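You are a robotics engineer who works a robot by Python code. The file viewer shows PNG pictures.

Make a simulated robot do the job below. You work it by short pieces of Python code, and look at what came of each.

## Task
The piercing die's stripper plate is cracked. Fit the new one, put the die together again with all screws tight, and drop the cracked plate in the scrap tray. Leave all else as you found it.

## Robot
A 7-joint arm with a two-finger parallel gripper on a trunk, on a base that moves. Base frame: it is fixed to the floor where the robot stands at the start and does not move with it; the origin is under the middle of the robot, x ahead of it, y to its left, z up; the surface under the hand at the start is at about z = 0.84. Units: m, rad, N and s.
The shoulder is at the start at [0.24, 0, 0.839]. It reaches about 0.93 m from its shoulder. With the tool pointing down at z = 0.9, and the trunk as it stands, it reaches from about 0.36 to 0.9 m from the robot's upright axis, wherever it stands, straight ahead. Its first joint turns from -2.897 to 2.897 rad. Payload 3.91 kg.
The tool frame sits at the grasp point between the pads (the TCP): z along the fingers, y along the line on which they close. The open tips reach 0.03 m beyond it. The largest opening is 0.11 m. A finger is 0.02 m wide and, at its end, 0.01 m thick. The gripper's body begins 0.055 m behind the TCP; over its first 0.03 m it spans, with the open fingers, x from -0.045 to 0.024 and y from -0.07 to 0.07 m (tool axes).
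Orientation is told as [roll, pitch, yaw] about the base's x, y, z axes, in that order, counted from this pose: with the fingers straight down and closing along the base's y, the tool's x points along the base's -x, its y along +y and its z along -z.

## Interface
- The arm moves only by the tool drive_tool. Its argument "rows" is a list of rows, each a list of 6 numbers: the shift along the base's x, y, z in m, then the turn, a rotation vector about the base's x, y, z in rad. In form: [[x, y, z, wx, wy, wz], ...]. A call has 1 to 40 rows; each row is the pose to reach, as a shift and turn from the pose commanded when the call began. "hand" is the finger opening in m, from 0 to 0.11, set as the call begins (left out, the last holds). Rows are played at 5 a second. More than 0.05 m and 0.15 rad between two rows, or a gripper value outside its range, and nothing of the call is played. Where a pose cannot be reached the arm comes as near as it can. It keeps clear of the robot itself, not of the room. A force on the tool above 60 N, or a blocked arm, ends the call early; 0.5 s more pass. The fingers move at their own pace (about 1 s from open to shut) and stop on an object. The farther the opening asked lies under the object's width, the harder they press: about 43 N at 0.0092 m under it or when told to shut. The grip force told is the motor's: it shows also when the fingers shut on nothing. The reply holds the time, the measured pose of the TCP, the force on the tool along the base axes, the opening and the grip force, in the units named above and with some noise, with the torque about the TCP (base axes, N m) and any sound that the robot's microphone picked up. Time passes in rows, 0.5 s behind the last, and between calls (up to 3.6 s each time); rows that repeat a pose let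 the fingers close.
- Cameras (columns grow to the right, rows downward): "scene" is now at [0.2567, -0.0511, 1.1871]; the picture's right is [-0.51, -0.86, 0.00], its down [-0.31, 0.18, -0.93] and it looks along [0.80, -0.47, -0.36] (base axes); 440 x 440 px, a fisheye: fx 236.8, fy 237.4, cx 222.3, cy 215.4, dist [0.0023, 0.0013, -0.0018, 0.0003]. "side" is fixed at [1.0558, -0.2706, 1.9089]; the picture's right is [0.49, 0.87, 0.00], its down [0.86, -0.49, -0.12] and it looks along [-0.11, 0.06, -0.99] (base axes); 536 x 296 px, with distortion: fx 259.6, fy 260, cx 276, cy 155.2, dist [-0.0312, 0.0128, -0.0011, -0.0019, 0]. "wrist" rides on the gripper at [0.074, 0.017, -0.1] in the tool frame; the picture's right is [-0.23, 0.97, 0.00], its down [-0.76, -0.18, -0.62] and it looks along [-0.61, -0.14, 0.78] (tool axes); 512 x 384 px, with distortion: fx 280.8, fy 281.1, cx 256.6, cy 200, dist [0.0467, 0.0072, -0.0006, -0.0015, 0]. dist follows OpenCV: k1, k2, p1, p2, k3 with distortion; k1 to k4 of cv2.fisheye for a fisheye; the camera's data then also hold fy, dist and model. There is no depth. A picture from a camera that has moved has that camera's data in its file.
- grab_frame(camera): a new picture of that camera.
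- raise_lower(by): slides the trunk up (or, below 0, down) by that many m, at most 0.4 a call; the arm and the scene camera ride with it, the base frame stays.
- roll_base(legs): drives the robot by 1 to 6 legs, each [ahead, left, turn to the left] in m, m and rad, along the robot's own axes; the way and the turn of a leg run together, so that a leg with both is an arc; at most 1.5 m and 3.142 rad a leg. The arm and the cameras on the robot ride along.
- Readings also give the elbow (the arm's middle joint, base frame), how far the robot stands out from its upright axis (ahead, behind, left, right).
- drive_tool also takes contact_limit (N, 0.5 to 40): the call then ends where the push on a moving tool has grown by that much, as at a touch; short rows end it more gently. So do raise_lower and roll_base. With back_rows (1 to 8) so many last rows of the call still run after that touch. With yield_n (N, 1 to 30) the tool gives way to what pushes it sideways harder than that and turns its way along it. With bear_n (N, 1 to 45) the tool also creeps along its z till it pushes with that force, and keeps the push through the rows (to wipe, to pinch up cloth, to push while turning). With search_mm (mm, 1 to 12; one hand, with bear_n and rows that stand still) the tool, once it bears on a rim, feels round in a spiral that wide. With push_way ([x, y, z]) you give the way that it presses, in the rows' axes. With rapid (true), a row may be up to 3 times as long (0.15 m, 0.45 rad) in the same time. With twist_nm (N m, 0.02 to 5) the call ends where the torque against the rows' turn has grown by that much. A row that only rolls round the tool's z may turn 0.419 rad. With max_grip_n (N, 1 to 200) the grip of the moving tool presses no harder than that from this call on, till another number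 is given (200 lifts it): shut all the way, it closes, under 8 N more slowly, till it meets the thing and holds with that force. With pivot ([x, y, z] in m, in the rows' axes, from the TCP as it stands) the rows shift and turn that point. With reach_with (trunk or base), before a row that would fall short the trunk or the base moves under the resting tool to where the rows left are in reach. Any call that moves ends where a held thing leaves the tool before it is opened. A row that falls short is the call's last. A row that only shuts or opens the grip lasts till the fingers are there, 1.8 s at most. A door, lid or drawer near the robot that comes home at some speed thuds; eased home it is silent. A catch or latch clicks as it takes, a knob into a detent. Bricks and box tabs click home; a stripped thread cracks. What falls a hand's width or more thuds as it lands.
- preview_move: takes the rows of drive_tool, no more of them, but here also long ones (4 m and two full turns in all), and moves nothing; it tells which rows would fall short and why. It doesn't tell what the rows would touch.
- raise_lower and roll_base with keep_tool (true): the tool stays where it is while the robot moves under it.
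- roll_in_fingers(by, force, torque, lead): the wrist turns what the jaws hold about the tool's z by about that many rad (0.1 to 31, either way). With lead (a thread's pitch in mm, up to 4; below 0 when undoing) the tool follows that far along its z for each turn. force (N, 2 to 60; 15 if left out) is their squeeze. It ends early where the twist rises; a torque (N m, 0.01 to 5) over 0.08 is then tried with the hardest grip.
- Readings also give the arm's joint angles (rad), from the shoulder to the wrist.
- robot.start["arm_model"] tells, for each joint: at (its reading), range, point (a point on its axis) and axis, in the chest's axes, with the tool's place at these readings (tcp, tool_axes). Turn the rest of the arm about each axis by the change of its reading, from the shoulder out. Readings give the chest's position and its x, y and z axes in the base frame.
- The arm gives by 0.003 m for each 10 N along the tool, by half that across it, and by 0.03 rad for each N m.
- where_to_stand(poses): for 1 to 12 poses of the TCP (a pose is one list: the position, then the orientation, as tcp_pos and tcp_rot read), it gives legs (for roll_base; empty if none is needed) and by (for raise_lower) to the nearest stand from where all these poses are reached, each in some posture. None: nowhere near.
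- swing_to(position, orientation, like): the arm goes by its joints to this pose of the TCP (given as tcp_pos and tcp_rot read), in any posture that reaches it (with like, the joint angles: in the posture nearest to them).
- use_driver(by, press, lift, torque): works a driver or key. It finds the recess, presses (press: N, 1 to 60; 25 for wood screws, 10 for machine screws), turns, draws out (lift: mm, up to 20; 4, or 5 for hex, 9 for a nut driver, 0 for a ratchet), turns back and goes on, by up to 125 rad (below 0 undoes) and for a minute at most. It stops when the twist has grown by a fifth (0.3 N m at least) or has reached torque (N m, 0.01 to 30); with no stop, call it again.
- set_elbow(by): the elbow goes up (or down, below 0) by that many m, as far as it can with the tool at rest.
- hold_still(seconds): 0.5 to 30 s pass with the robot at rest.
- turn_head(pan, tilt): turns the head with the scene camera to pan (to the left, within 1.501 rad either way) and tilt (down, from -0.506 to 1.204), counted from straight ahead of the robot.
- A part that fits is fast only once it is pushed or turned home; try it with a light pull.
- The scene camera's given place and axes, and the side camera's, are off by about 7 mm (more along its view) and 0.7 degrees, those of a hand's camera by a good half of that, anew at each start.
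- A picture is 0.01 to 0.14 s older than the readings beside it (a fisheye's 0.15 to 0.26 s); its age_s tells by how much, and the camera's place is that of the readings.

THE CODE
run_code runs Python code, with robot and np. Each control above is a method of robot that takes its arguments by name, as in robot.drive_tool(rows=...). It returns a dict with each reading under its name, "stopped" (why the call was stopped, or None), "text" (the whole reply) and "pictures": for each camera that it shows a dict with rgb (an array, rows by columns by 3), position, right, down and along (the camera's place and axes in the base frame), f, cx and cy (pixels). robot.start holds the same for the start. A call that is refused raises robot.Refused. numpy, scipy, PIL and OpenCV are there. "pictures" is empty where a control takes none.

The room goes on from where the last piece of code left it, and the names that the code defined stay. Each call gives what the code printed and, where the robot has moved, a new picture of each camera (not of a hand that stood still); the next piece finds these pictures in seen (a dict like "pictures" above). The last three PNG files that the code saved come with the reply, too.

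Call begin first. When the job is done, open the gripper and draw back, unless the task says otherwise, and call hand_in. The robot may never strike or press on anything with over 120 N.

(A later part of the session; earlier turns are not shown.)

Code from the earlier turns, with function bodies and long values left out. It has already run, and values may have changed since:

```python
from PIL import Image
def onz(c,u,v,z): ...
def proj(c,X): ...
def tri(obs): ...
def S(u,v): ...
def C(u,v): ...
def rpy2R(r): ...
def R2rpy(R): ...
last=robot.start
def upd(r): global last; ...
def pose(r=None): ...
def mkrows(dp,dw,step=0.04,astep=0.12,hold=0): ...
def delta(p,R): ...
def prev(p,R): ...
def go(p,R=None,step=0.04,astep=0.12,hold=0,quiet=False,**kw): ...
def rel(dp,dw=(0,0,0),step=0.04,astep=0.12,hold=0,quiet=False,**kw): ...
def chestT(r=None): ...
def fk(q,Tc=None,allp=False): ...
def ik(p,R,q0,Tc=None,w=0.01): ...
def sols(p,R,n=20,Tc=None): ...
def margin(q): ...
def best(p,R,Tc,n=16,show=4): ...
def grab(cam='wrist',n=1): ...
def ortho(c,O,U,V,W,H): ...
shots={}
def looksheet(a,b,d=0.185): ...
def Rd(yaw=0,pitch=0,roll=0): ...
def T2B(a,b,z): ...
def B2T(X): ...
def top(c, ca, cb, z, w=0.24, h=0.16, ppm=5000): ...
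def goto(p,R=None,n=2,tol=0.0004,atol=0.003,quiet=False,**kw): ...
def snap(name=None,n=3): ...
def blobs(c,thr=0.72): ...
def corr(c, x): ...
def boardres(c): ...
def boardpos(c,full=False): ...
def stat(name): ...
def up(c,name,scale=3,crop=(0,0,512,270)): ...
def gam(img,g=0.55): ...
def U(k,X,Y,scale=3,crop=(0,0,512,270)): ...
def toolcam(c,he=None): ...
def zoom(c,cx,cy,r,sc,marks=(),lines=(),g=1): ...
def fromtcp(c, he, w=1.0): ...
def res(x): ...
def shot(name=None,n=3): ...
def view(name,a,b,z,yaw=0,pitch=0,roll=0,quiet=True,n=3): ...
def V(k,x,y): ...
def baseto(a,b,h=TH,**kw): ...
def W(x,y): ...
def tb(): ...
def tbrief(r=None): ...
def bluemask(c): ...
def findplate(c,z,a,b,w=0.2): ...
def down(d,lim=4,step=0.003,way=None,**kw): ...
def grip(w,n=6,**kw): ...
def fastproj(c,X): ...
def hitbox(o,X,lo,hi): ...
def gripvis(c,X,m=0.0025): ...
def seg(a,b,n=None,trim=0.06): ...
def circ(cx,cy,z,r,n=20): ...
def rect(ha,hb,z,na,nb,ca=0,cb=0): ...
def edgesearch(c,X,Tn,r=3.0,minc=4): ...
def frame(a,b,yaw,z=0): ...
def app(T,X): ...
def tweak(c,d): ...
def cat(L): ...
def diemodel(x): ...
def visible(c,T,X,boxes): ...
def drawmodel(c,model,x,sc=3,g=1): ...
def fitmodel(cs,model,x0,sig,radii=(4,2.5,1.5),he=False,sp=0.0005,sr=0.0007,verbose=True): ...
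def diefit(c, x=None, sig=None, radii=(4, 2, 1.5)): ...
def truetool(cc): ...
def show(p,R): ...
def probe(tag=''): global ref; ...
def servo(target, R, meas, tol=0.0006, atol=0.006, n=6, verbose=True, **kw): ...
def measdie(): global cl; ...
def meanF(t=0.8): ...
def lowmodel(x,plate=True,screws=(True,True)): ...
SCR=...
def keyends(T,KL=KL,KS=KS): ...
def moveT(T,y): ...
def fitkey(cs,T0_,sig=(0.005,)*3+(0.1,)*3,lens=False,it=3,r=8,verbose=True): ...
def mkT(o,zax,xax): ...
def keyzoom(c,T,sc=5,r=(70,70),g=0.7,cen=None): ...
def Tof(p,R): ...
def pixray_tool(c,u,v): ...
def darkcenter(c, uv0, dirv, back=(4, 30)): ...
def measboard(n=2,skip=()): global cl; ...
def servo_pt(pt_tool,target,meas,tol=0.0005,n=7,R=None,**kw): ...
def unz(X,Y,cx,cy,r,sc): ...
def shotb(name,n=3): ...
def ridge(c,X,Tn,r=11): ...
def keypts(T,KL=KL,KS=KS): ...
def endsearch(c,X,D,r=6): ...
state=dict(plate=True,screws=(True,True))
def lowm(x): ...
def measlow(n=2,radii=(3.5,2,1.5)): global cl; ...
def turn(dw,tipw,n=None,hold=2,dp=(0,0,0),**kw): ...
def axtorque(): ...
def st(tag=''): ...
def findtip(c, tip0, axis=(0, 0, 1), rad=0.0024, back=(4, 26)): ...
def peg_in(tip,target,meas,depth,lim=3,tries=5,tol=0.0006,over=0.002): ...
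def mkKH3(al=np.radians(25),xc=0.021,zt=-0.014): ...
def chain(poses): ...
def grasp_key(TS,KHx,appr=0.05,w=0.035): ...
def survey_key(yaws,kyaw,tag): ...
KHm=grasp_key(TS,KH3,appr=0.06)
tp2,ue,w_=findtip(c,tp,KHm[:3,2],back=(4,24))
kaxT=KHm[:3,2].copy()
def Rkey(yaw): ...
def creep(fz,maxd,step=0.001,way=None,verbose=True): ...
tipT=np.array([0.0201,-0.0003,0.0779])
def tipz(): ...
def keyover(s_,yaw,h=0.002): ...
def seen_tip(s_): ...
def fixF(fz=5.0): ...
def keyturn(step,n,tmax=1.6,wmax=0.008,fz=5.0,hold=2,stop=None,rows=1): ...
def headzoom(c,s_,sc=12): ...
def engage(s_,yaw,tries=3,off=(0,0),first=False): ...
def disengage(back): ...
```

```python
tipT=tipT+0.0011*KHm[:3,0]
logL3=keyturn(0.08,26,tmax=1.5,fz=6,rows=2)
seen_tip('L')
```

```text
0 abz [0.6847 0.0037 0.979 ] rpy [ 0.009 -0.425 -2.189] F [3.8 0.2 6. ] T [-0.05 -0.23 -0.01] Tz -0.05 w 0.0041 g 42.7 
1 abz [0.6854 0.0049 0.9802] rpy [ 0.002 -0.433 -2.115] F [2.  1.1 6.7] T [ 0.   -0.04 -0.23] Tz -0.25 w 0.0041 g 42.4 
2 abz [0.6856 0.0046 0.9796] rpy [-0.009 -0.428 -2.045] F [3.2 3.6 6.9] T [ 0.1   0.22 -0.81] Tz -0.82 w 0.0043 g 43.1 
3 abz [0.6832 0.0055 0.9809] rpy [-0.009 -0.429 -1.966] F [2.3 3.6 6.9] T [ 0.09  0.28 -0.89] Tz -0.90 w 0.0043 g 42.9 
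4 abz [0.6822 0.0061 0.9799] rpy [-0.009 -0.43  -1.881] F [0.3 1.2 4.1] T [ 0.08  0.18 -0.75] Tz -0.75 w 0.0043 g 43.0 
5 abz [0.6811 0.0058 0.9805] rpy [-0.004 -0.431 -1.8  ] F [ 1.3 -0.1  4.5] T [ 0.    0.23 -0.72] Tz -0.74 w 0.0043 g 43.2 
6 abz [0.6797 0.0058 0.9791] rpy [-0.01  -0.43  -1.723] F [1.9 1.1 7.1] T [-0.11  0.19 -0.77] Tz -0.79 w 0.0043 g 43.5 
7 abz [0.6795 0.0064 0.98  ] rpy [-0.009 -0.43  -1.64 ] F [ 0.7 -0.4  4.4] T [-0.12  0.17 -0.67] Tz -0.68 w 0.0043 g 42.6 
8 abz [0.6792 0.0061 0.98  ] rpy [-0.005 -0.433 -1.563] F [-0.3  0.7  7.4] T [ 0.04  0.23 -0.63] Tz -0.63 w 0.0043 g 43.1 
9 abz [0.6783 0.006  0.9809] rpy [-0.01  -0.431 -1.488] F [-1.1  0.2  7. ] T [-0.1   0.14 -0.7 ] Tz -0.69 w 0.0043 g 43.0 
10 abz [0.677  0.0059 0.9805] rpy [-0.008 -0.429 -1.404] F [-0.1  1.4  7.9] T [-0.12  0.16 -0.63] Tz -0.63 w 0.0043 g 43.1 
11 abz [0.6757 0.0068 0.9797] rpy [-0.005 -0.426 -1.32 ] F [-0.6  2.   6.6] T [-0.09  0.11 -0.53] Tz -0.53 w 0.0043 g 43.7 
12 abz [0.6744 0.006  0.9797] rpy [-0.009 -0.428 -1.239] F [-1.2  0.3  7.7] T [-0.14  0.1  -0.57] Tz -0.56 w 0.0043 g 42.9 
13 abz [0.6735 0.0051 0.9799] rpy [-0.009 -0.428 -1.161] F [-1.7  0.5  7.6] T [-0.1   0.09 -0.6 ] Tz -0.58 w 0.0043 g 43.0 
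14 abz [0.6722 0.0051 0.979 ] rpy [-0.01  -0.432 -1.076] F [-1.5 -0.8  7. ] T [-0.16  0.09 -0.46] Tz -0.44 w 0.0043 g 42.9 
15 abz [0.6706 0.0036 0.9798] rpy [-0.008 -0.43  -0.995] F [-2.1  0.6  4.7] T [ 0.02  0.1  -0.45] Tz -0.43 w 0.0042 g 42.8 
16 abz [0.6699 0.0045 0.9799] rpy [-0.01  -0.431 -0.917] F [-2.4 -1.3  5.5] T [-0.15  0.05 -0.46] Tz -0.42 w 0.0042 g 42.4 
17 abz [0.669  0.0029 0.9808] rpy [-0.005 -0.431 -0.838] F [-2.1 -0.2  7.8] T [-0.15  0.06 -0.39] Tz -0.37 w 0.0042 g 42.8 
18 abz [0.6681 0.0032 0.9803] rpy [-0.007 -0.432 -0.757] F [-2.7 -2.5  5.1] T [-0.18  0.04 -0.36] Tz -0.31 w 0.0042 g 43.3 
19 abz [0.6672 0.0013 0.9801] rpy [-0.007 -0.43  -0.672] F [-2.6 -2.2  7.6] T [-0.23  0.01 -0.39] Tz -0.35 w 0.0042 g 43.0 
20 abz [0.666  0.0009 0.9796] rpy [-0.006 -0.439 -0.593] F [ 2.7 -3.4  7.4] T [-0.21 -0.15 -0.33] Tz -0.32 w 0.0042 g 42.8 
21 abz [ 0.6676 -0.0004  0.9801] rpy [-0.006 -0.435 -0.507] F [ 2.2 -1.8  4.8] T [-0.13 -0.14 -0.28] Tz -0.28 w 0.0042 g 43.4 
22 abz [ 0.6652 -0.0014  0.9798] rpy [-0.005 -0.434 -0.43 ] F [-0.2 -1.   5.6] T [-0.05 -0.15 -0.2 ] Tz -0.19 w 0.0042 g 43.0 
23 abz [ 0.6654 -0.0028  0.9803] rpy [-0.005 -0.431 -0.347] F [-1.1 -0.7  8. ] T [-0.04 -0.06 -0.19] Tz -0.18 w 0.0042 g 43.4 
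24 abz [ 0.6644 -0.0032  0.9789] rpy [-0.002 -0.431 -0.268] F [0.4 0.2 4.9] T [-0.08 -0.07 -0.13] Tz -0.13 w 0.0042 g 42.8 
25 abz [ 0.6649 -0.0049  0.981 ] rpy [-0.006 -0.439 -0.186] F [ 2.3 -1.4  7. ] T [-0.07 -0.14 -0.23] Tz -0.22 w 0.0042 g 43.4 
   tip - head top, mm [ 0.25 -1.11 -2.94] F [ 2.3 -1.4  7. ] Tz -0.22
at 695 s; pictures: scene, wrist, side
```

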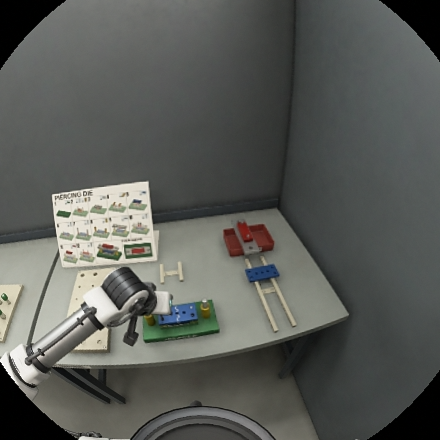

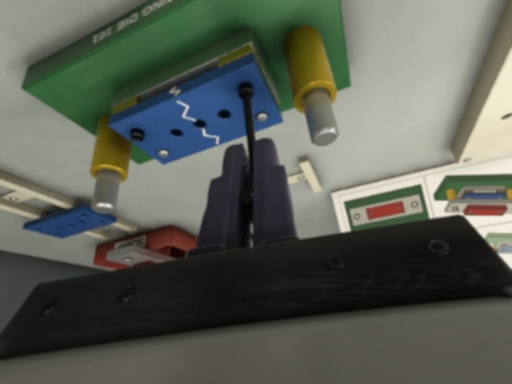

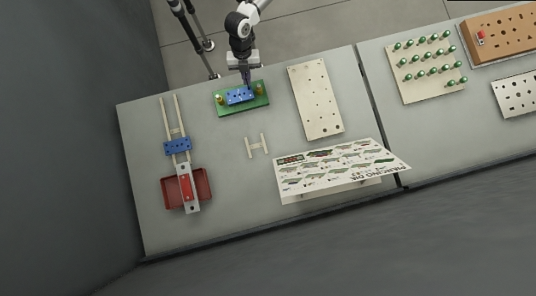

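```python
SCR['L'][:2]+=[0.0002,-0.0008]
disengage(-0.07)
engage('L',-2.36)
logL4=keyturn(0.12,17,tmax=1.0,fz=6,rows=2,hold=2)
seen_tip('L')
disengage(-0.05)
```

```text
unload abz [ 0.6641 -0.0034  0.9811] rpy [-0.    -0.435 -0.251] F [ 0.4 -0.8  7.8] T [-0.07 -0.13  0.  ] Tz 0.01 w 0.0041 g 42.7 
out abz [ 0.6635 -0.0031  0.9851] rpy [ 0.003 -0.428 -0.249] F [-0.  -0.2 -0.2] T [ 0.   -0.01  0.  ] Tz 0.00 w 0.0041 g 43.7 
   point err mm [ 0.7   0.52 -1.15]
   point err mm [-0.54 -0.52 -1.34]
   point err mm [ 0.8   0.49 -0.07]
   point err mm [ 0.51 -0.62 -0.14]
   point err mm [-0.53 -0.4  -0.08]
['the tool went since the first touch: [0.0002, 0.0027, -0.0005]']
searched abz [0.6871 0.0043 0.9788] rpy [ 0.043 -0.434 -2.432] F [-1.2  1.5  6.4] T [-0.39  0.29 -0.02] Tz 0.01 w 0.0043 g 43.2 
   tipz 0.8997
   tip - head top, mm [ 0.46  1.59 -3.2 ] F [-1.2  1.5  6.4] Tz 0.01
0 abz [0.6853 0.0057 0.9799] rpy [ 0.044 -0.428 -2.3  ] F [-3.1 -5.4 -0.4] T [-0.31  0.34 -0.15] Tz -0.15 w 0.0043 g 43.3 
1 abz [0.6847 0.0064 0.98  ] rpy [ 0.039 -0.432 -2.178] F [-3.2 -5.7  2.2] T [-0.39  0.3  -0.16] Tz -0.15 w 0.0043 g 42.8 
2 abz [0.6828 0.0082 0.9803] rpy [ 0.04  -0.433 -2.058] F [-2.9 -4.   4.6] T [-0.41  0.23 -0.05] Tz -0.03 w 0.0043 g 42.7 
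3 abz [0.6805 0.0066 0.9803] rpy [ 0.039 -0.429 -1.941] F [-3.2 -3.4  2.5] T [-0.21  0.21 -0.1 ] Tz -0.07 w 0.0043 g 43.0 
4 abz [0.6791 0.0075 0.9792] rpy [ 0.047 -0.425 -1.818] F [ 0.3 -1.2  5.1] T [-0.19 -0.06  0.  ] Tz -0.00 w 0.0042 g 43.0 
5 abz [0.6779 0.0075 0.9811] rpy [ 0.042 -0.421 -1.695] F [-1.5 -1.5  4.6] T [-0.22  0.16 -0.05] Tz -0.03 w 0.0042 g 42.7 
6 abz [0.6761 0.0065 0.9797] rpy [ 0.04  -0.418 -1.576] F [-1.8 -0.1  5.1] T [-0.08  0.15 -0.05] Tz -0.03 w 0.0041 g 42.7 
7 abz [0.6745 0.0056 0.9805] rpy [ 0.034 -0.416 -1.449] F [-1.9 -0.5  5.7] T [-0.11  0.11 -0.05] Tz -0.03 w 0.0041 g 42.9 
8 abz [0.6732 0.0063 0.9806] rpy [ 0.037 -0.419 -1.333] F [-2.  -1.4  5.5] T [-0.2   0.2  -0.07] Tz -0.04 w 0.0041 g 42.9 
9 abz [0.6714 0.0038 0.9801] rpy [ 0.033 -0.418 -1.214] F [-2.4 -1.7  5. ] T [-0.19  0.15 -0.06] Tz -0.02 w 0.0041 g 42.6 
10 abz [0.6698 0.0042 0.9799] rpy [ 0.033 -0.426 -1.094] F [-2.6 -2.3  5.1] T [-0.24  0.21 -0.07] Tz -0.03 w 0.0041 g 42.6 
11 abz [0.6687 0.0029 0.9797] rpy [ 0.037 -0.421 -0.971] F [-0.7 -2.   5.5] T [-0.23  0.   -0.02] Tz 0.00 w 0.0041 g 43.1 
12 abz [0.6683 0.0029 0.9795] rpy [ 0.034 -0.422 -0.854] F [-2.1 -0.4  4.6] T [-0.11  0.11 -0.01] Tz 0.01 w 0.0041 g 43.1 
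13 abz [0.6659 0.0009 0.9799] rpy [ 0.032 -0.422 -0.728] F [-2.3 -1.5  5.2] T [-0.13  0.12 -0.07] Tz -0.04 w 0.0041 g 43.3 
14 abz [ 0.6668 -0.0011  0.9792] rpy [ 0.037 -0.417 -0.615] F [-2.1 -1.9  4.8] T [-0.15  0.07 -0.06] Tz -0.03 w 0.0041 g 43.1 
15 abz [ 0.6652 -0.0035  0.9804] rpy [ 0.038 -0.414 -0.488] F [-2.3 -1.8  5.5] T [-0.14  0.11 -0.03] Tz -0.00 w 0.0041 g 42.6 
16 abz [ 0.6656 -0.0052  0.9801] rpy [ 0.033 -0.414 -0.37 ] F [-2.2 -2.3  5.1] T [-0.18  0.11 -0.08] Tz -0.05 w 0.0041 g 43.1 
   tip - head top, mm [-1.2   0.99 -2.82] F [-2.2 -2.3  5.1] Tz -0.05
unload abz [ 0.6648 -0.0041  0.9807] rpy [ 0.029 -0.419 -0.418] F [-1.  -2.   4.9] T [-0.18 -0.03 -0.05] Tz -0.02 w 0.0041 g 43.1 
out abz [ 0.665  -0.0013  0.9855] rpy [ 0.038 -0.412 -0.418] F [-0.2 -0.3 -0.2] T [ 0.01  0.   -0.08] Tz -0.08 w 0.0041 g 42.5
at 743 s; pictures: scene, wrist, side
```

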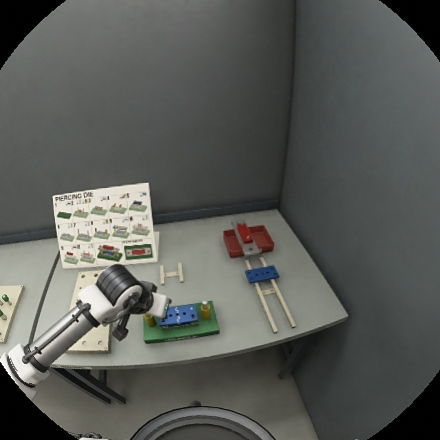

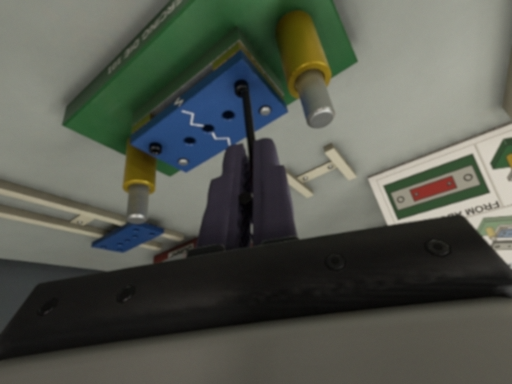

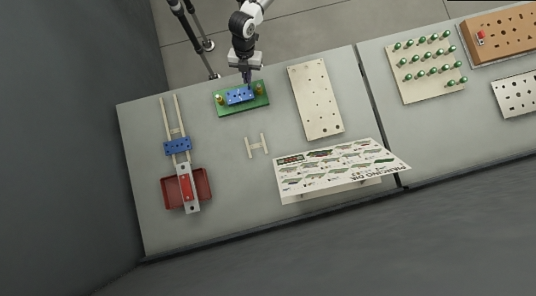

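```python
rel([0,0,0.06],step=0.015,hold=1,quiet=True)
go(T2B(0.76,-0.05,0.98)-Rkey(-1.57)@tipT,Rkey(-1.57),hold=3,quiet=True)
c=shot(n=4);t_,ue_,w_=findtip(c,tipT,kaxT,back=(4,24));print('tip pixel then/now',ue,ue_,proj(toolcam(c),tipT),t_)
R=Rkey(-2.3);tg=T2B(*SCR['R'])
go(tg+[0,0,0.06]-R@tipT,R,quiet=True);go(tg+[0,0,0.008]-R@tipT,R,step=0.012,hold=2,quiet=True,contact_limit=5)
servo_pt(tipT,tg+[0,0,0.002],measlow,tol=0.0004,n=8)
im0=headzoom(cl,'R')
creep(3,0.006);seen_tip('R');Image.fromarray(np.hstack([im0,headzoom(cl,'R')])).save('a.png')
```

```text
tip pixel then/now [244.9545  90.3953] [245.2498  92.3743] [[244.4443  89.0637]] [ 0.0187 -0.0004  0.0785]
   point err mm [-0.28  0.99 -7.72]
   point err mm [ 0.66 -0.25  1.18]
   point err mm [ 0.62 -0.25  0.65]
   point err mm [-0.63  0.12  0.15]
   point err mm [-0.69  0.01  0.99]
   point err mm [-0.38  1.11  0.44]
   point err mm [ 0.34 -0.97 -0.79]
   point err mm [-0.24  0.56  1.26]
   point err mm [ 0.54 -0.12 -0.7 ]
    [ 0.6858 -0.0828  0.9843] [ 0.2 -0.1  0. ]
    [ 0.6858 -0.0828  0.9843] [-0.   0.1 -0.1]
    [ 0.6871 -0.0832  0.9835] [-0.1 -0.1  1.5]
    [ 0.6872 -0.0831  0.9834] [0.1 0.2 5.2]
   tip - head top, mm [-0.83 -0.36 -0.75] F [0.1 0.2 5.2] Tz -0.03
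at 764 s; pictures: scene, wrist, side, a.png
```

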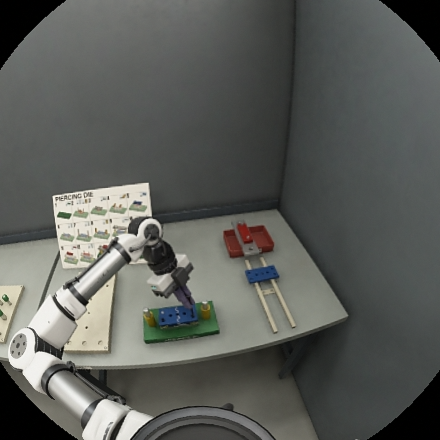

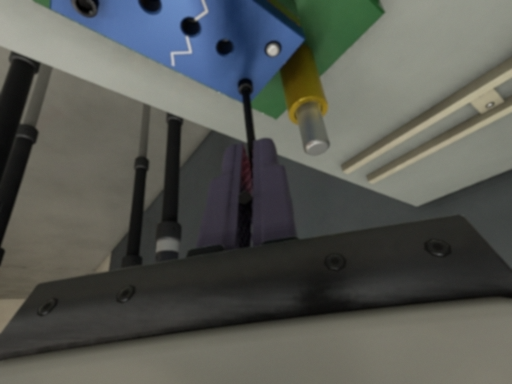

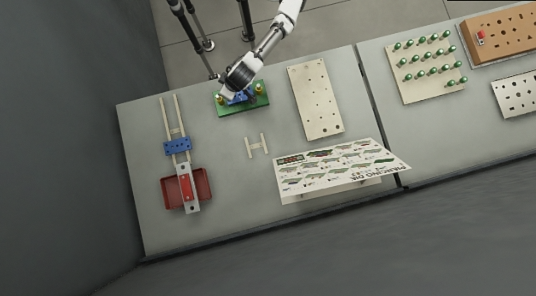

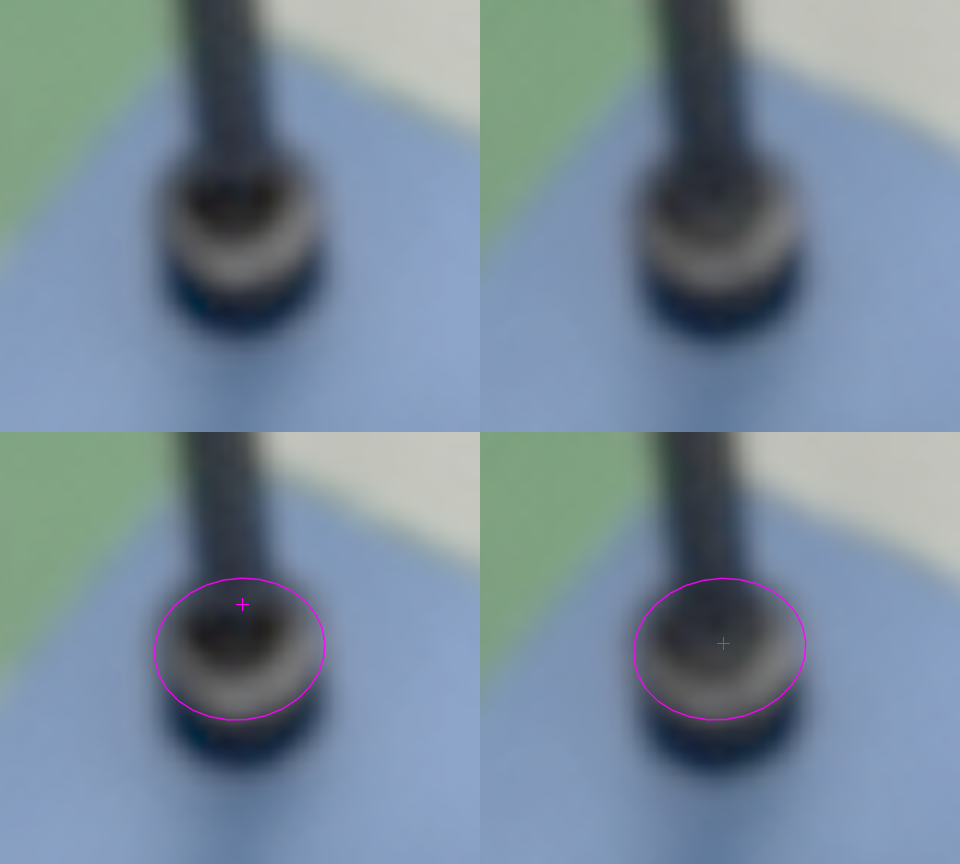

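```python
mk=np.vstack([proj(toolcam(c),tipT),ue_])
ims=[zoom(x,248,150,(35,75),7,g=0.6,marks=m)[::-1,::-1] for x,m in ((shots['k3h'],[ue]),(c,mk))]
Image.fromarray(np.hstack(ims)).save('a.png')
```

```text
at 764 s; pictures: a.png
```

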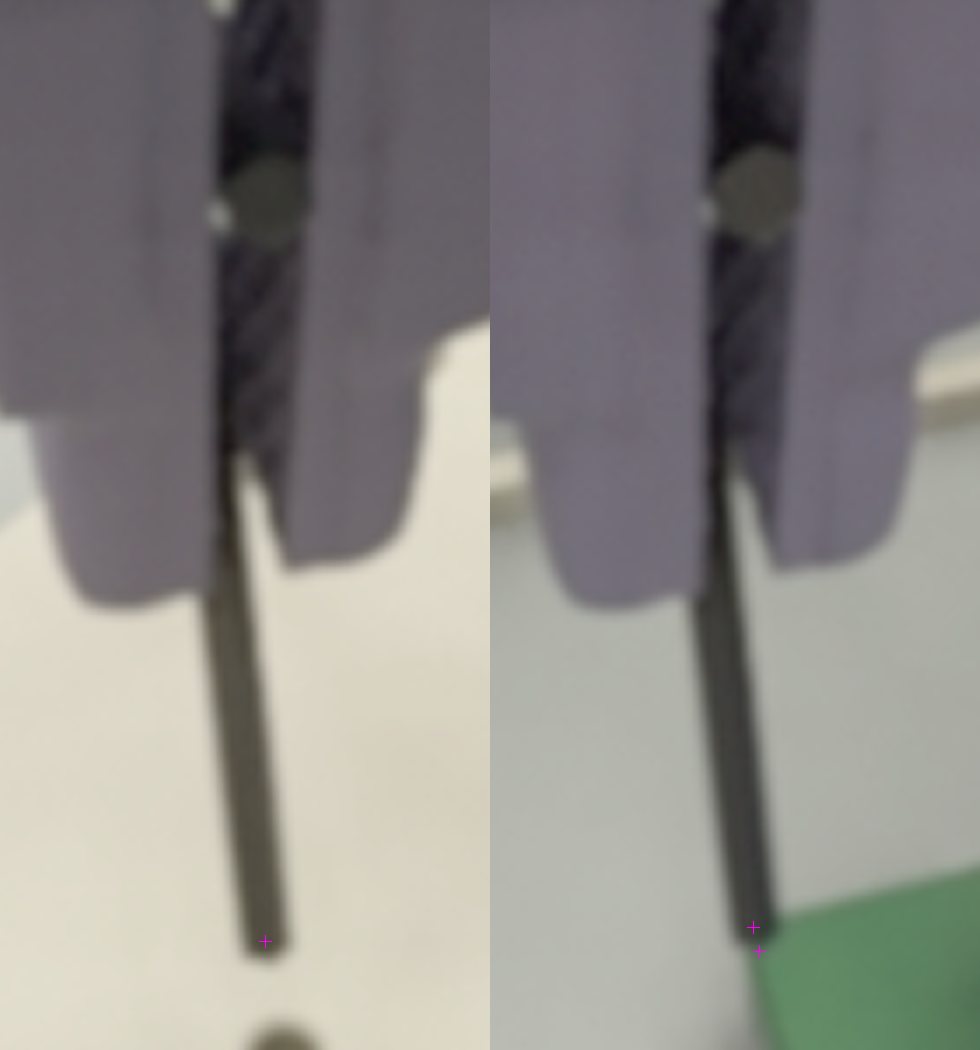

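```python
def recal_contact(uv,z):
    p,R=truetool(cl);o,d=pixray_tool(cl,*uv);ow=p+R@o;dw_=R@d;X=ow+dw_*(z-ow[2])/dw_[2];return R.T@(X-p),B2T(X)
tipT,X=recal_contact(ue_,0.904);print(tipT,(X-SCR['R'])*1000)
rel([0,0,0.003],hold=2,quiet=True)
servo_pt(tipT,T2B(*SCR['R'])+[0,0,0.0012],measlow,tol=0.0005,n=8)
im0=headzoom(cl,'R')
creep(3,0.006);seen_tip('R');Image.fromarray(np.hstack([im0,headzoom(cl,'R')])).save('a.png')
```

```text
[ 0.019  -0.0003  0.0776] [-2.164  -1.8173  0.    ]
   point err mm [2.26 1.71 0.59]
   point err mm [-0.37 -0.06 -0.95]
    [ 0.6898 -0.0821  0.9842] [ 0.   0.4 -0.1]
    [ 0.69   -0.0821  0.9821] [0.4 0.2 1.2]
    [ 0.6901 -0.082   0.982 ] [0.1 0.2 5. ]
   tip - head top, mm [0.26 0.08 0.49] F [0.1 0.2 5. ] Tz -0.03
at 769 s; pictures: scene, wrist, side, a.png
```

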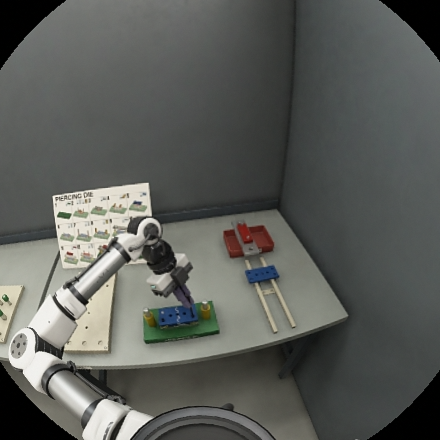

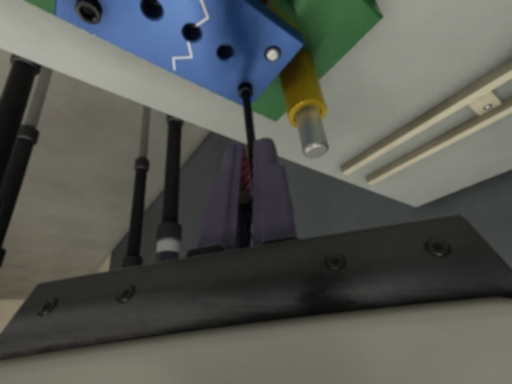

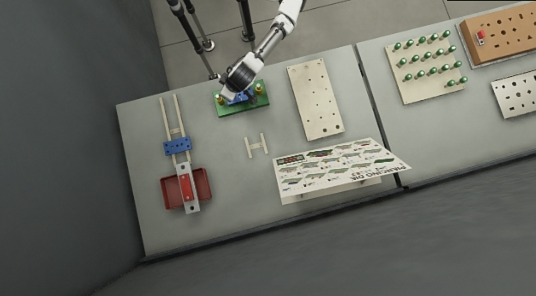

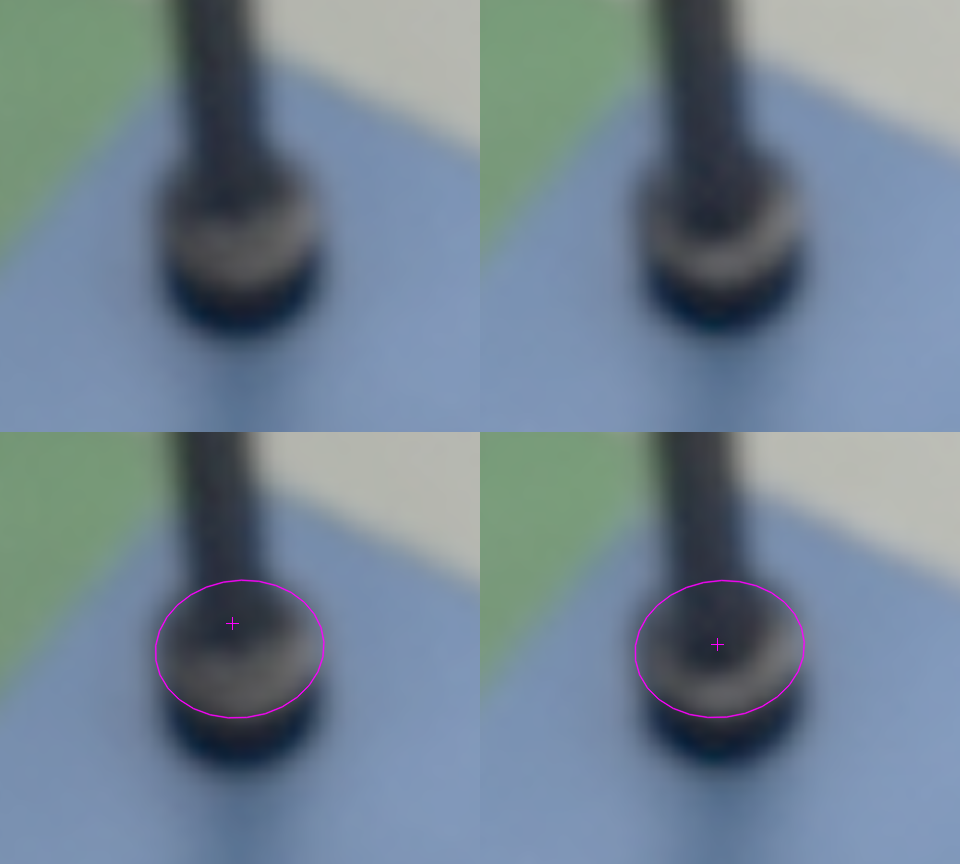

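```python
import inspect
print(state)
print(show(*pose()), tipz())
lg=keyturn(0.06,12,tmax=0.35,fz=6)
print(tipz())
```

```text
{'plate': True, 'screws': (True, True)}
[ 0.6901 -0.082   0.982   0.007  -0.434  -2.2967] 0.9036219298238466
0 abz [ 0.6891 -0.0806  0.9829] rpy [ 0.008 -0.435 -2.242] F [0.1 0.2 2.9] T [-0.03  0.    0.01] Tz 0.01 w 0.004 g 43.1 
1 abz [ 0.6893 -0.0805  0.9835] rpy [ 0.001 -0.43  -2.178] F [-0.6  0.1  2.8] T [-0.06 -0.01  0.04] Tz 0.05 w 0.004 g 42.4 
2 abz [ 0.6879 -0.0792  0.9829] rpy [ 0.007 -0.433 -2.119] F [0.8 0.3 5. ] T [-0.1   0.07  0.03] Tz 0.02 w 0.004 g 43.0 
3 abz [ 0.688  -0.0785  0.9827] rpy [ 0.005 -0.436 -2.063] F [-0.1  0.2  5.2] T [-0.03  0.03  0.  ] Tz 0.00 w 0.004 g 42.7 
4 abz [ 0.6858 -0.0792  0.9829] rpy [ 0.004 -0.431 -1.999] F [ 0.4 -0.3  5.4] T [-0.06 -0.01  0.01] Tz 0.00 w 0.004 g 43.4 
5 abz [ 0.686  -0.0781  0.9834] rpy [ 0.007 -0.435 -1.941] F [-0.2 -0.2  5.4] T [-0.05  0.01  0.01] Tz 0.01 w 0.004 g 42.9 
6 abz [ 0.6838 -0.0766  0.9838] rpy [ 0.012 -0.437 -1.882] F [ 0.6 -0.5  4.8] T [-0.09 -0.1   0.01] Tz -0.00 w 0.004 g 42.8 
7 abz [ 0.6838 -0.0772  0.9839] rpy [ 0.005 -0.431 -1.817] F [-0.   0.5  3.3] T [0.05 0.   0.  ] Tz 0.00 w 0.004 g 43.2 
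8 abz [ 0.6823 -0.0775  0.9834] rpy [ 0.008 -0.437 -1.76 ] F [-0.  -0.2  5.2] T [-0.07  0.02  0.02] Tz 0.02 w 0.004 g 42.8 
9 abz [ 0.6819 -0.077   0.9834] rpy [ 0.004 -0.435 -1.695] F [ 0.3 -0.7  6.4] T [-0.1  -0.01  0.03] Tz 0.02 w 0.004 g 42.8 
10 abz [ 0.682  -0.0776  0.9817] rpy [ 0.005 -0.438 -1.639] F [ 1.4 -0.5  7.2] T [-0.13 -0.    0.  ] Tz -0.02 w 0.004 g 42.7 
11 abz [ 0.6795 -0.0757  0.9814] rpy [ 0.01  -0.438 -1.58 ] F [0.3 0.1 6.5] T [-0.13 -0.06  0.01] Tz 0.01 w 0.004 g 42.6 
0.9030850207311254
at 778 s; pictures: scene, wrist, side
```

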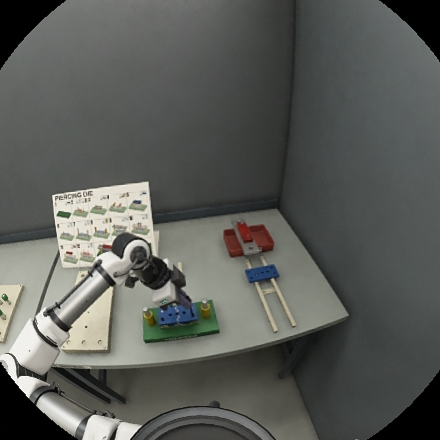

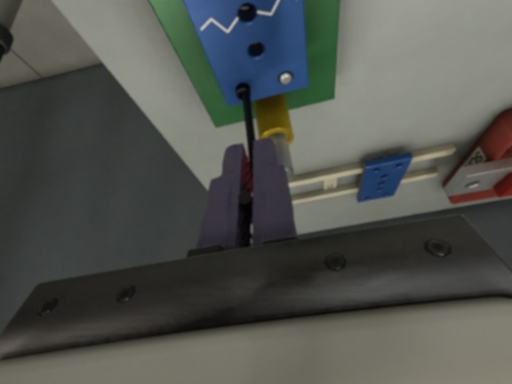

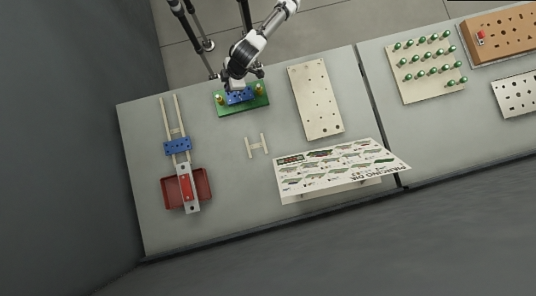

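```python
seen_tip('R')
Image.fromarray(headzoom(cl,'R')).save('a.png')
for i in range(8):
    lg=keyturn(0.05,1,tmax=0.35,fz=6);print('   tipz %.4f'%tipz())
    if abs(lg[-1,1])>0.2 or tipz()<0.9018: break
seen_tip('R')
```

```text
tip - head top, mm [ 1.64 -0.46 -0.17] F [0.3 0.1 6.5] Tz 0.01
0 abz [ 0.6793 -0.0761  0.9814] rpy [ 0.004 -0.437 -1.53 ] F [0.5 0.4 7.4] T [-0.08 -0.04  0.  ] Tz -0.01 w 0.004 g 43.2 
   tipz 0.9031
0 abz [ 0.6778 -0.0783  0.9828] rpy [ 0.012 -0.436 -1.484] F [0.8 0.1 5. ] T [-0.03 -0.09  0.03] Tz 0.02 w 0.004 g 42.4 
   tipz 0.9045
0 abz [ 0.6774 -0.0768  0.9838] rpy [ 0.007 -0.435 -1.431] F [ 1.4 -0.4  4.4] T [-0.15 -0.13  0.01] Tz -0.01 w 0.0042 g 42.3 
   tipz 0.9054
0 abz [ 0.6757 -0.0777  0.9833] rpy [ 0.009 -0.431 -1.379] F [ 0.6 -0.4  5.8] T [-0.06 -0.04  0.03] Tz 0.02 w 0.0041 g 42.8 
   tipz 0.9049
0 abz [ 0.6751 -0.0776  0.983 ] rpy [ 0.01  -0.443 -1.331] F [ 0.6 -1.1  7.1] T [-0.22 -0.09 -0.03] Tz -0.03 w 0.0041 g 42.9 
   tipz 0.9048
0 abz [ 0.6748 -0.0779  0.9831] rpy [ 0.006 -0.441 -1.283] F [-0.1 -1.5  7.9] T [-0.25 -0.04 -0.04] Tz -0.03 w 0.0041 g 42.5 
   tipz 0.9048
0 abz [ 0.6742 -0.078   0.984 ] rpy [ 0.006 -0.436 -1.23 ] F [ 0.2 -1.4  5.6] T [-0.15 -0.08 -0.04] Tz -0.04 w 0.0041 g 43.2 
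   tipz 0.9057
0 abz [ 0.6732 -0.0802  0.982 ] rpy [ 0.002 -0.439 -1.175] F [ 0.4 -1.5  2.8] T [-0.17  0.04 -0.04] Tz -0.04 w 0.0041 g 42.9 
   tipz 0.9037
   tip - head top, mm [ 0.87 -2.27 -1.89] F [ 0.4 -1.5  2.8] Tz -0.04
at 783 s; pictures: scene, wrist, side, a.png
```

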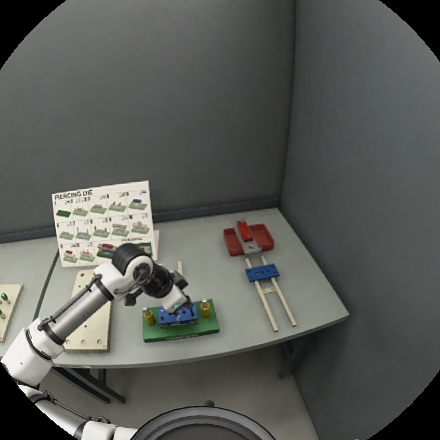

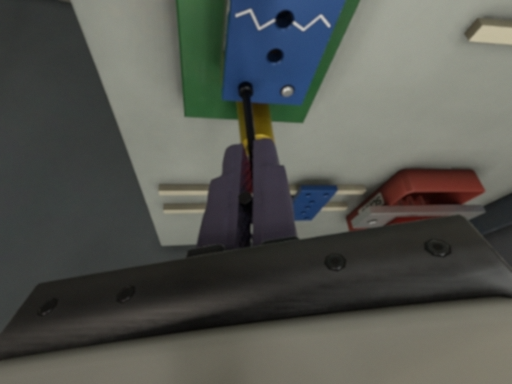

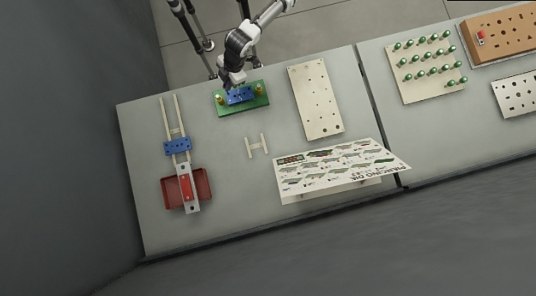

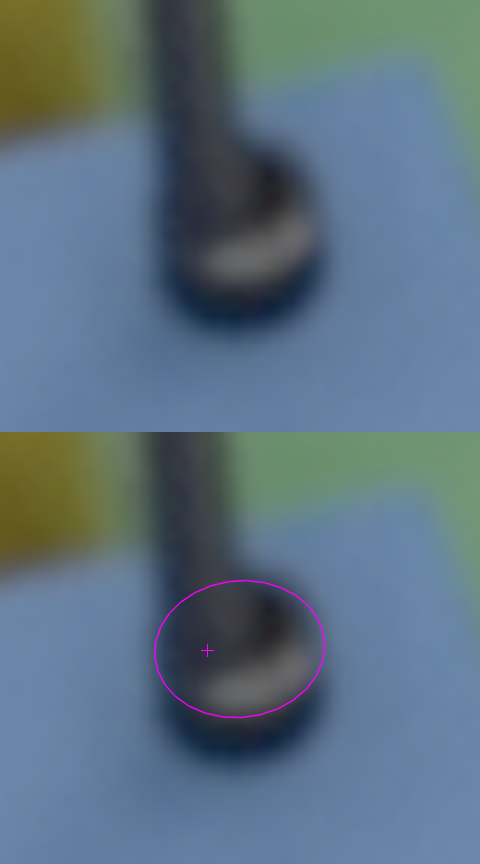

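```python
Image.fromarray(headzoom(cl,'R')).save('a.png')
rel([0,0,0.006],step=0.002,hold=3);st()
seen_tip('R')
Image.fromarray(headzoom(cl,'R')).save('b.png')
print(tipT,kaxT)
```

```text
t 784.4 abz [ 0.6728 -0.0786  0.9869] rpy [ 0.006 -0.43  -1.178] F [-0.5 -0.5 -0.2] T [-0.   -0.03 -0.01] w 0.0041 g 42.6 stop None
    mean force: [0.0, 0.19, -0.18]
 abz [ 0.6728 -0.0786  0.9869] rpy [ 0.006 -0.43  -1.178] F [-0.   0.2 -0.2] T [-0.   -0.03 -0.01] Tz -0.01 w 0.0041 g 42.6 
   tip - head top, mm [ 1.15 -1.76  3.58] F [-0.   0.2 -0.2] Tz -0.01
[ 0.019  -0.0003  0.0776] [ 0.4183 -0.005   0.9083]
at 784 s; pictures: scene, wrist, side, a.png, b.png
```

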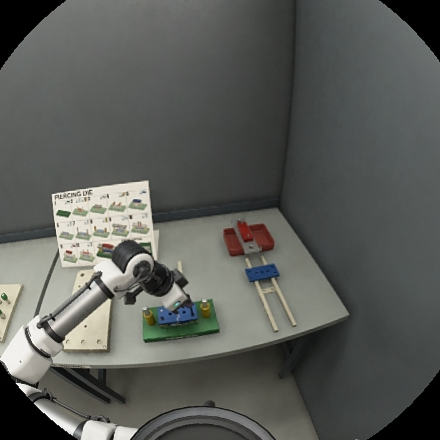

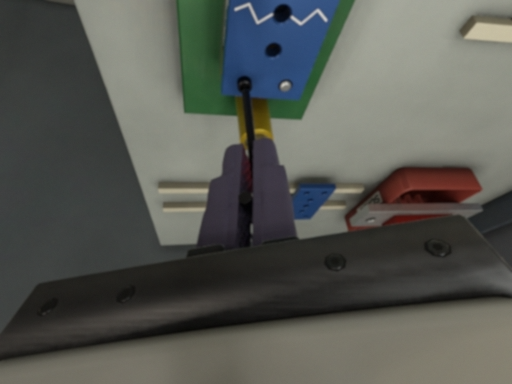

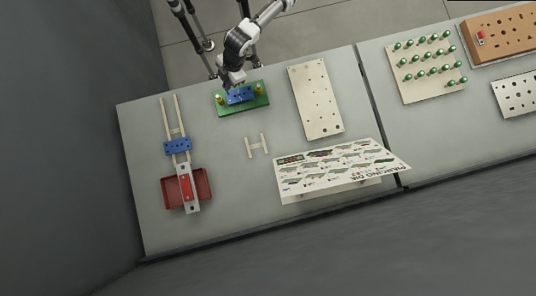

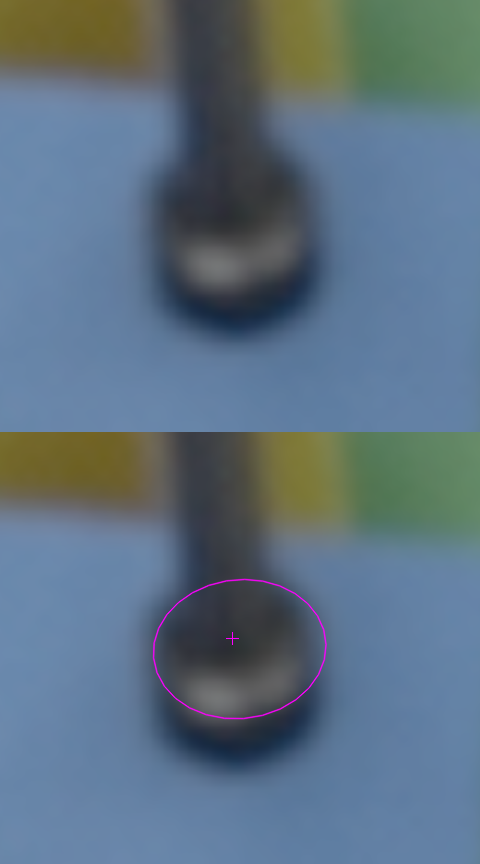

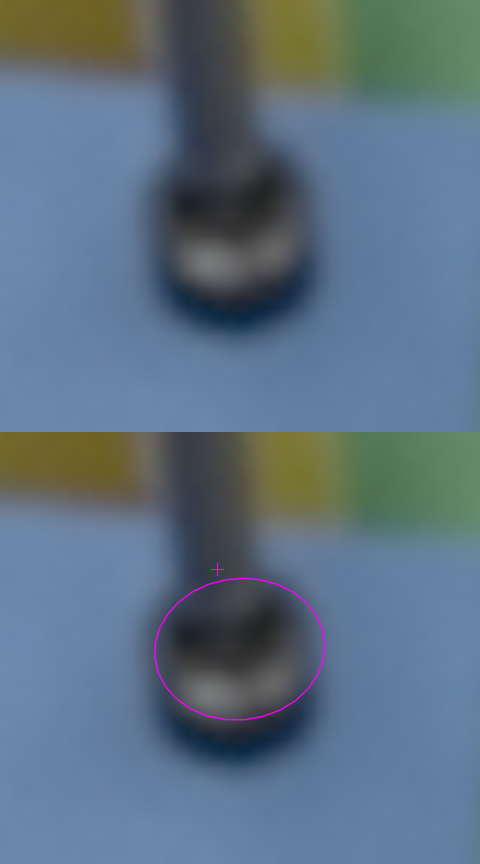

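```python
e=engage('R',-1.18)
Image.fromarray(headzoom(cl,'R')).save('a.png')
```

```text
point err mm [-1.17  1.76 -1.41]
   point err mm [ 0.91 -1.34 -0.09]
   point err mm [-0.49  0.88  0.59]
   point err mm [-0.62  1.29  1.01]
   point err mm [ 0.46 -0.44 -0.62]
['the tool went since the first touch: [0.0001, -0.0027, -0.0012]']
searched abz [ 0.671  -0.0796  0.9823] rpy [ 0.013 -0.436 -1.192] F [-0.9  1.   6.6] T [-0.03 -0.06  0.01] Tz 0.02 w 0.0043 g 43.0 
   tipz 0.9040
   tip - head top, mm [ 0.91 -2.64 -2.42] F [-0.9  1.   6.6] Tz 0.02
at 806 s; pictures: scene, wrist, side, a.png
```

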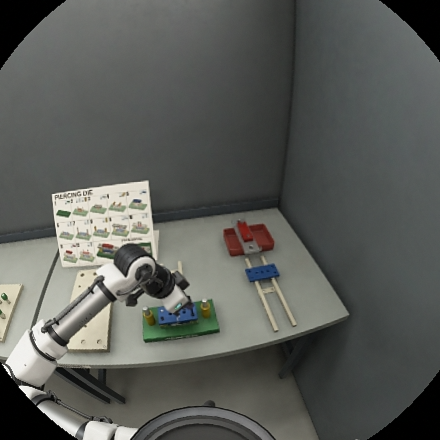

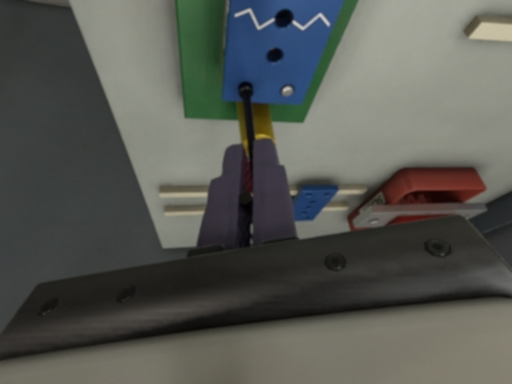

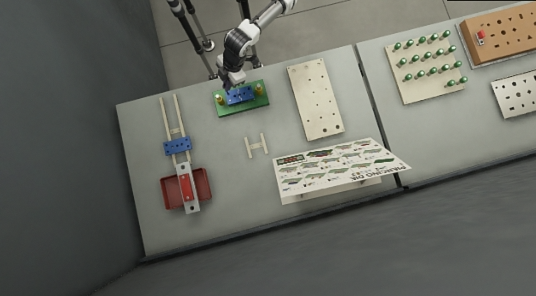

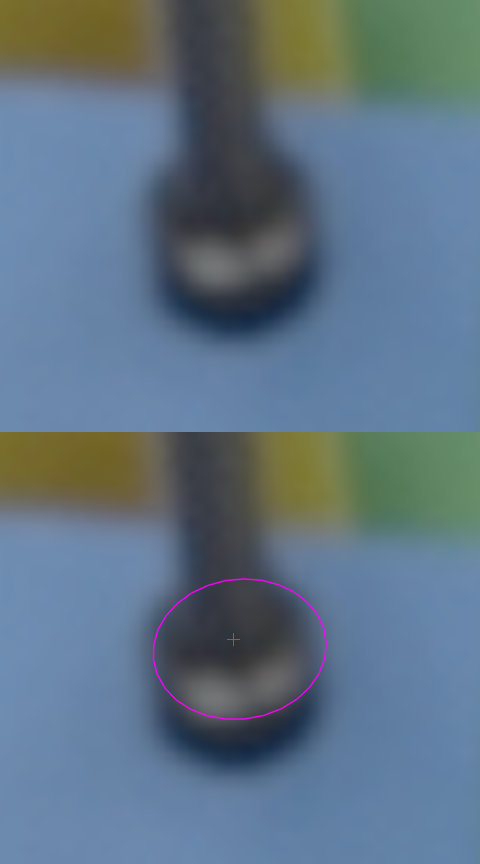

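```python
print(last['text'])
for i in range(6):
    lg=keyturn(0.05,1,tmax=0.35,fz=7);print('   tipz %.4f'%tipz())
    if abs(lg[-1,1])>0.3 : break
seen_tip('R')
Image.fromarray(headzoom(cl,'R')).save('a.png')
```

```text
time_s: 806.0
tcp_pos: [0.6301, -0.244, 0.9823]
tcp_rot: [0.013, -0.436, -1.443]
contact_force: [1.1, 0.7, 6.8]
mean force: [-0.65, 1.22, 6.65]
torque: [-0.04, -0.05, 0.01]
width: 0.0043
grip_force: 43.0
joint angles: [-1.372, 1.401, 1.454, 2.316, -1.621, -1.346, 0.258]
elbow: [0.4485, 0.1568, 1.0975]
joints allow a turn about the tool's z of: [2.618, -3.316]
the tool went since the first touch: [0.0001, -0.0027, -0.0012]
trunk travel left (down, up): [-0.673, 0.01]
robot x, y, heading: [0.034, -0.0859, -0.259]
stands out: [0.669, 0.34, 0.415, 0.34]
chest position: [0.1665, -0.1244, 1.1536]
chest axes: [[0.9676, -0.2524, 0.0005], [0.2524, 0.9676, -0.0001], [-0.0004, 0.0003, 1.0]]
head pan, tilt: [-0.201, 0.602]
0 abz [ 0.6712 -0.0797  0.9822] rpy [ 0.001 -0.436 -1.126] F [-1.1  0.8  5.4] T [-0.02  0.13  0.  ] Tz 0.01 w 0.0041 g 42.8 
   tipz 0.9039
0 abz [ 0.6711 -0.0803  0.9824] rpy [ 0.01  -0.431 -1.074] F [-0.6  0.7  4. ] T [0.07 0.03 0.01] Tz 0.01 w 0.0041 g 42.4 
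   tipz 0.9040
0 abz [ 0.6706 -0.08    0.9789] rpy [ 0.007 -0.434 -1.031] F [0.1 0.4 1.3] T [-0.02 -0.06 -0.03] Tz -0.04 w 0.0041 g 43.0 
   tipz 0.9005
0 abz [ 0.6696 -0.0815  0.9798] rpy [ 0.011 -0.433 -0.982] F [0.7 1.6 2.3] T [ 0.07 -0.07  0.02] Tz -0.00 w 0.0041 g 43.0 
   tipz 0.9014
0 abz [ 0.6692 -0.0806  0.9793] rpy [ 0.005 -0.44  -0.93 ] F [-0.2  1.3  4.6] T [-0.02 -0.04  0.02] Tz 0.01 w 0.0041 g 42.6 
   tipz 0.9010
0 abz [ 0.6683 -0.0826  0.9794] rpy [ 0.013 -0.436 -0.884] F [0.3 0.7 5.2] T [0.04 0.   0.01] Tz -0.00 w 0.0041 g 42.7 
   tipz 0.9011
   tip - head top, mm [ 0.47 -0.92 -2.57] F [0.3 0.7 5.2] Tz -0.00
at 810 s; pictures: scene, wrist, side, a.png
```

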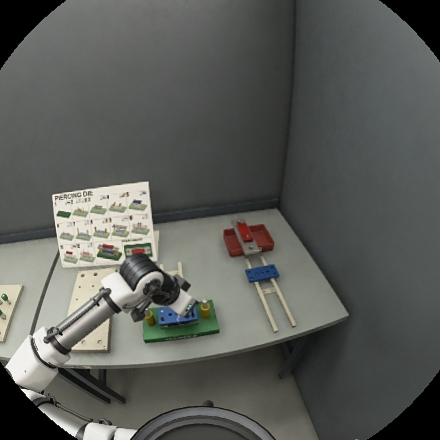

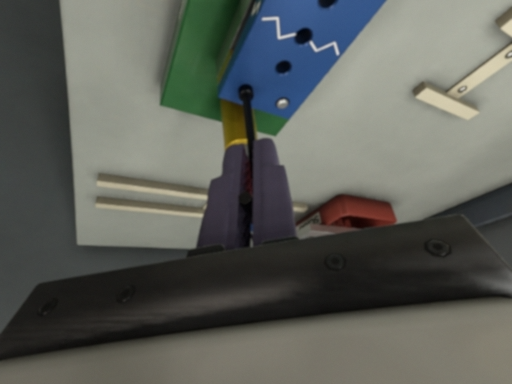

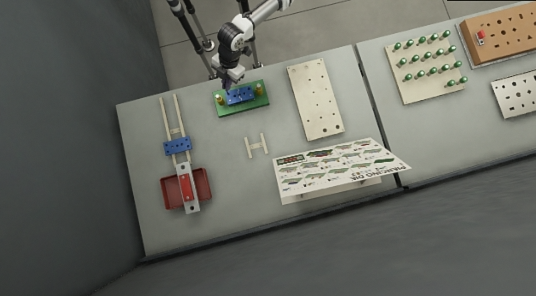

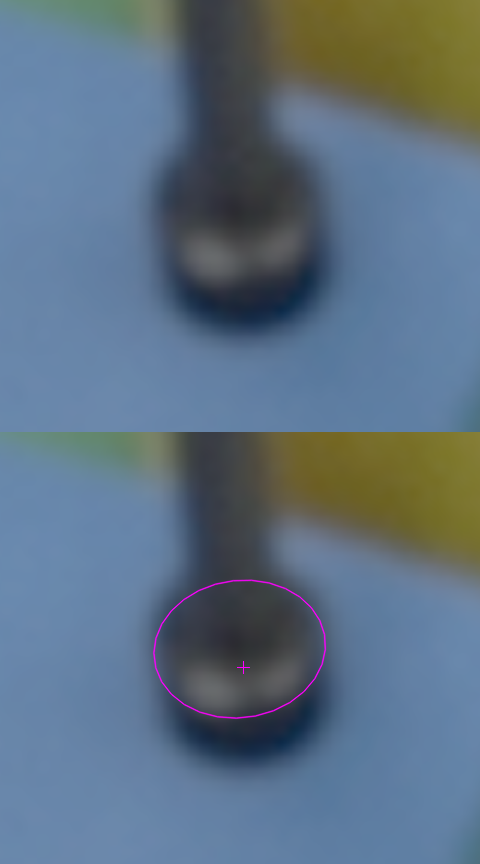

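```python
lg=keyturn(0.04,19,tmax=1.6,fz=6,stop=lambda l:l[-1][0]>-0.13)
print(tipz())
```

```text
0 abz [ 0.668  -0.083   0.9794] rpy [ 0.012 -0.435 -0.851] F [ 1.2 -0.1  5.2] T [-0.01  0.06 -0.2 ] Tz -0.21 w 0.0042 g 43.0 
1 abz [ 0.667 -0.083  0.98 ] rpy [ 0.005 -0.433 -0.816] F [2.4 0.5 5.9] T [ 0.02  0.24 -0.59] Tz -0.62 w 0.0042 g 43.0 
2 abz [ 0.6671 -0.0833  0.98  ] rpy [-0.004 -0.428 -0.785] F [3.3 0.9 5.8] T [ 0.    0.47 -0.97] Tz -1.02 w 0.0044 g 43.1 
3 abz [ 0.6666 -0.0833  0.98  ] rpy [-0.005 -0.433 -0.749] F [3.3 2.9 5.9] T [-0.26  0.5  -1.07] Tz -1.14 w 0.0044 g 42.7 
4 abz [ 0.6681 -0.084   0.9792] rpy [-0.011 -0.424 -0.709] F [1.9 1.9 5.6] T [-0.21  0.69 -1.19] Tz -1.23 w 0.0054 g 42.9 
5 abz [ 0.6678 -0.0842  0.9792] rpy [-0.011 -0.429 -0.671] F [2.1 3.7 6. ] T [-0.22  0.7  -1.27] Tz -1.33 w 0.006 g 42.9 
6 abz [ 0.6664 -0.0846  0.979 ] rpy [-0.019 -0.429 -0.631] F [4.4 2.6 6.2] T [-0.33  0.85 -1.45] Tz -1.52 w 0.0067 g 42.9 
7 abz [ 0.6655 -0.0844  0.9778] rpy [-0.022 -0.424 -0.589] F [1.6 3.1 5.7] T [-0.36  0.73 -1.4 ] Tz -1.45 w 0.0077 g 43.4 
8 abz [ 0.6655 -0.0844  0.9777] rpy [-0.019 -0.424 -0.554] F [1.8 1.7 8.4] T [-0.52  0.79 -1.43] Tz -1.47 w 0.0089 g 43.0 
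0.8991908863660432
at 817 s; pictures: scene, wrist, side
```

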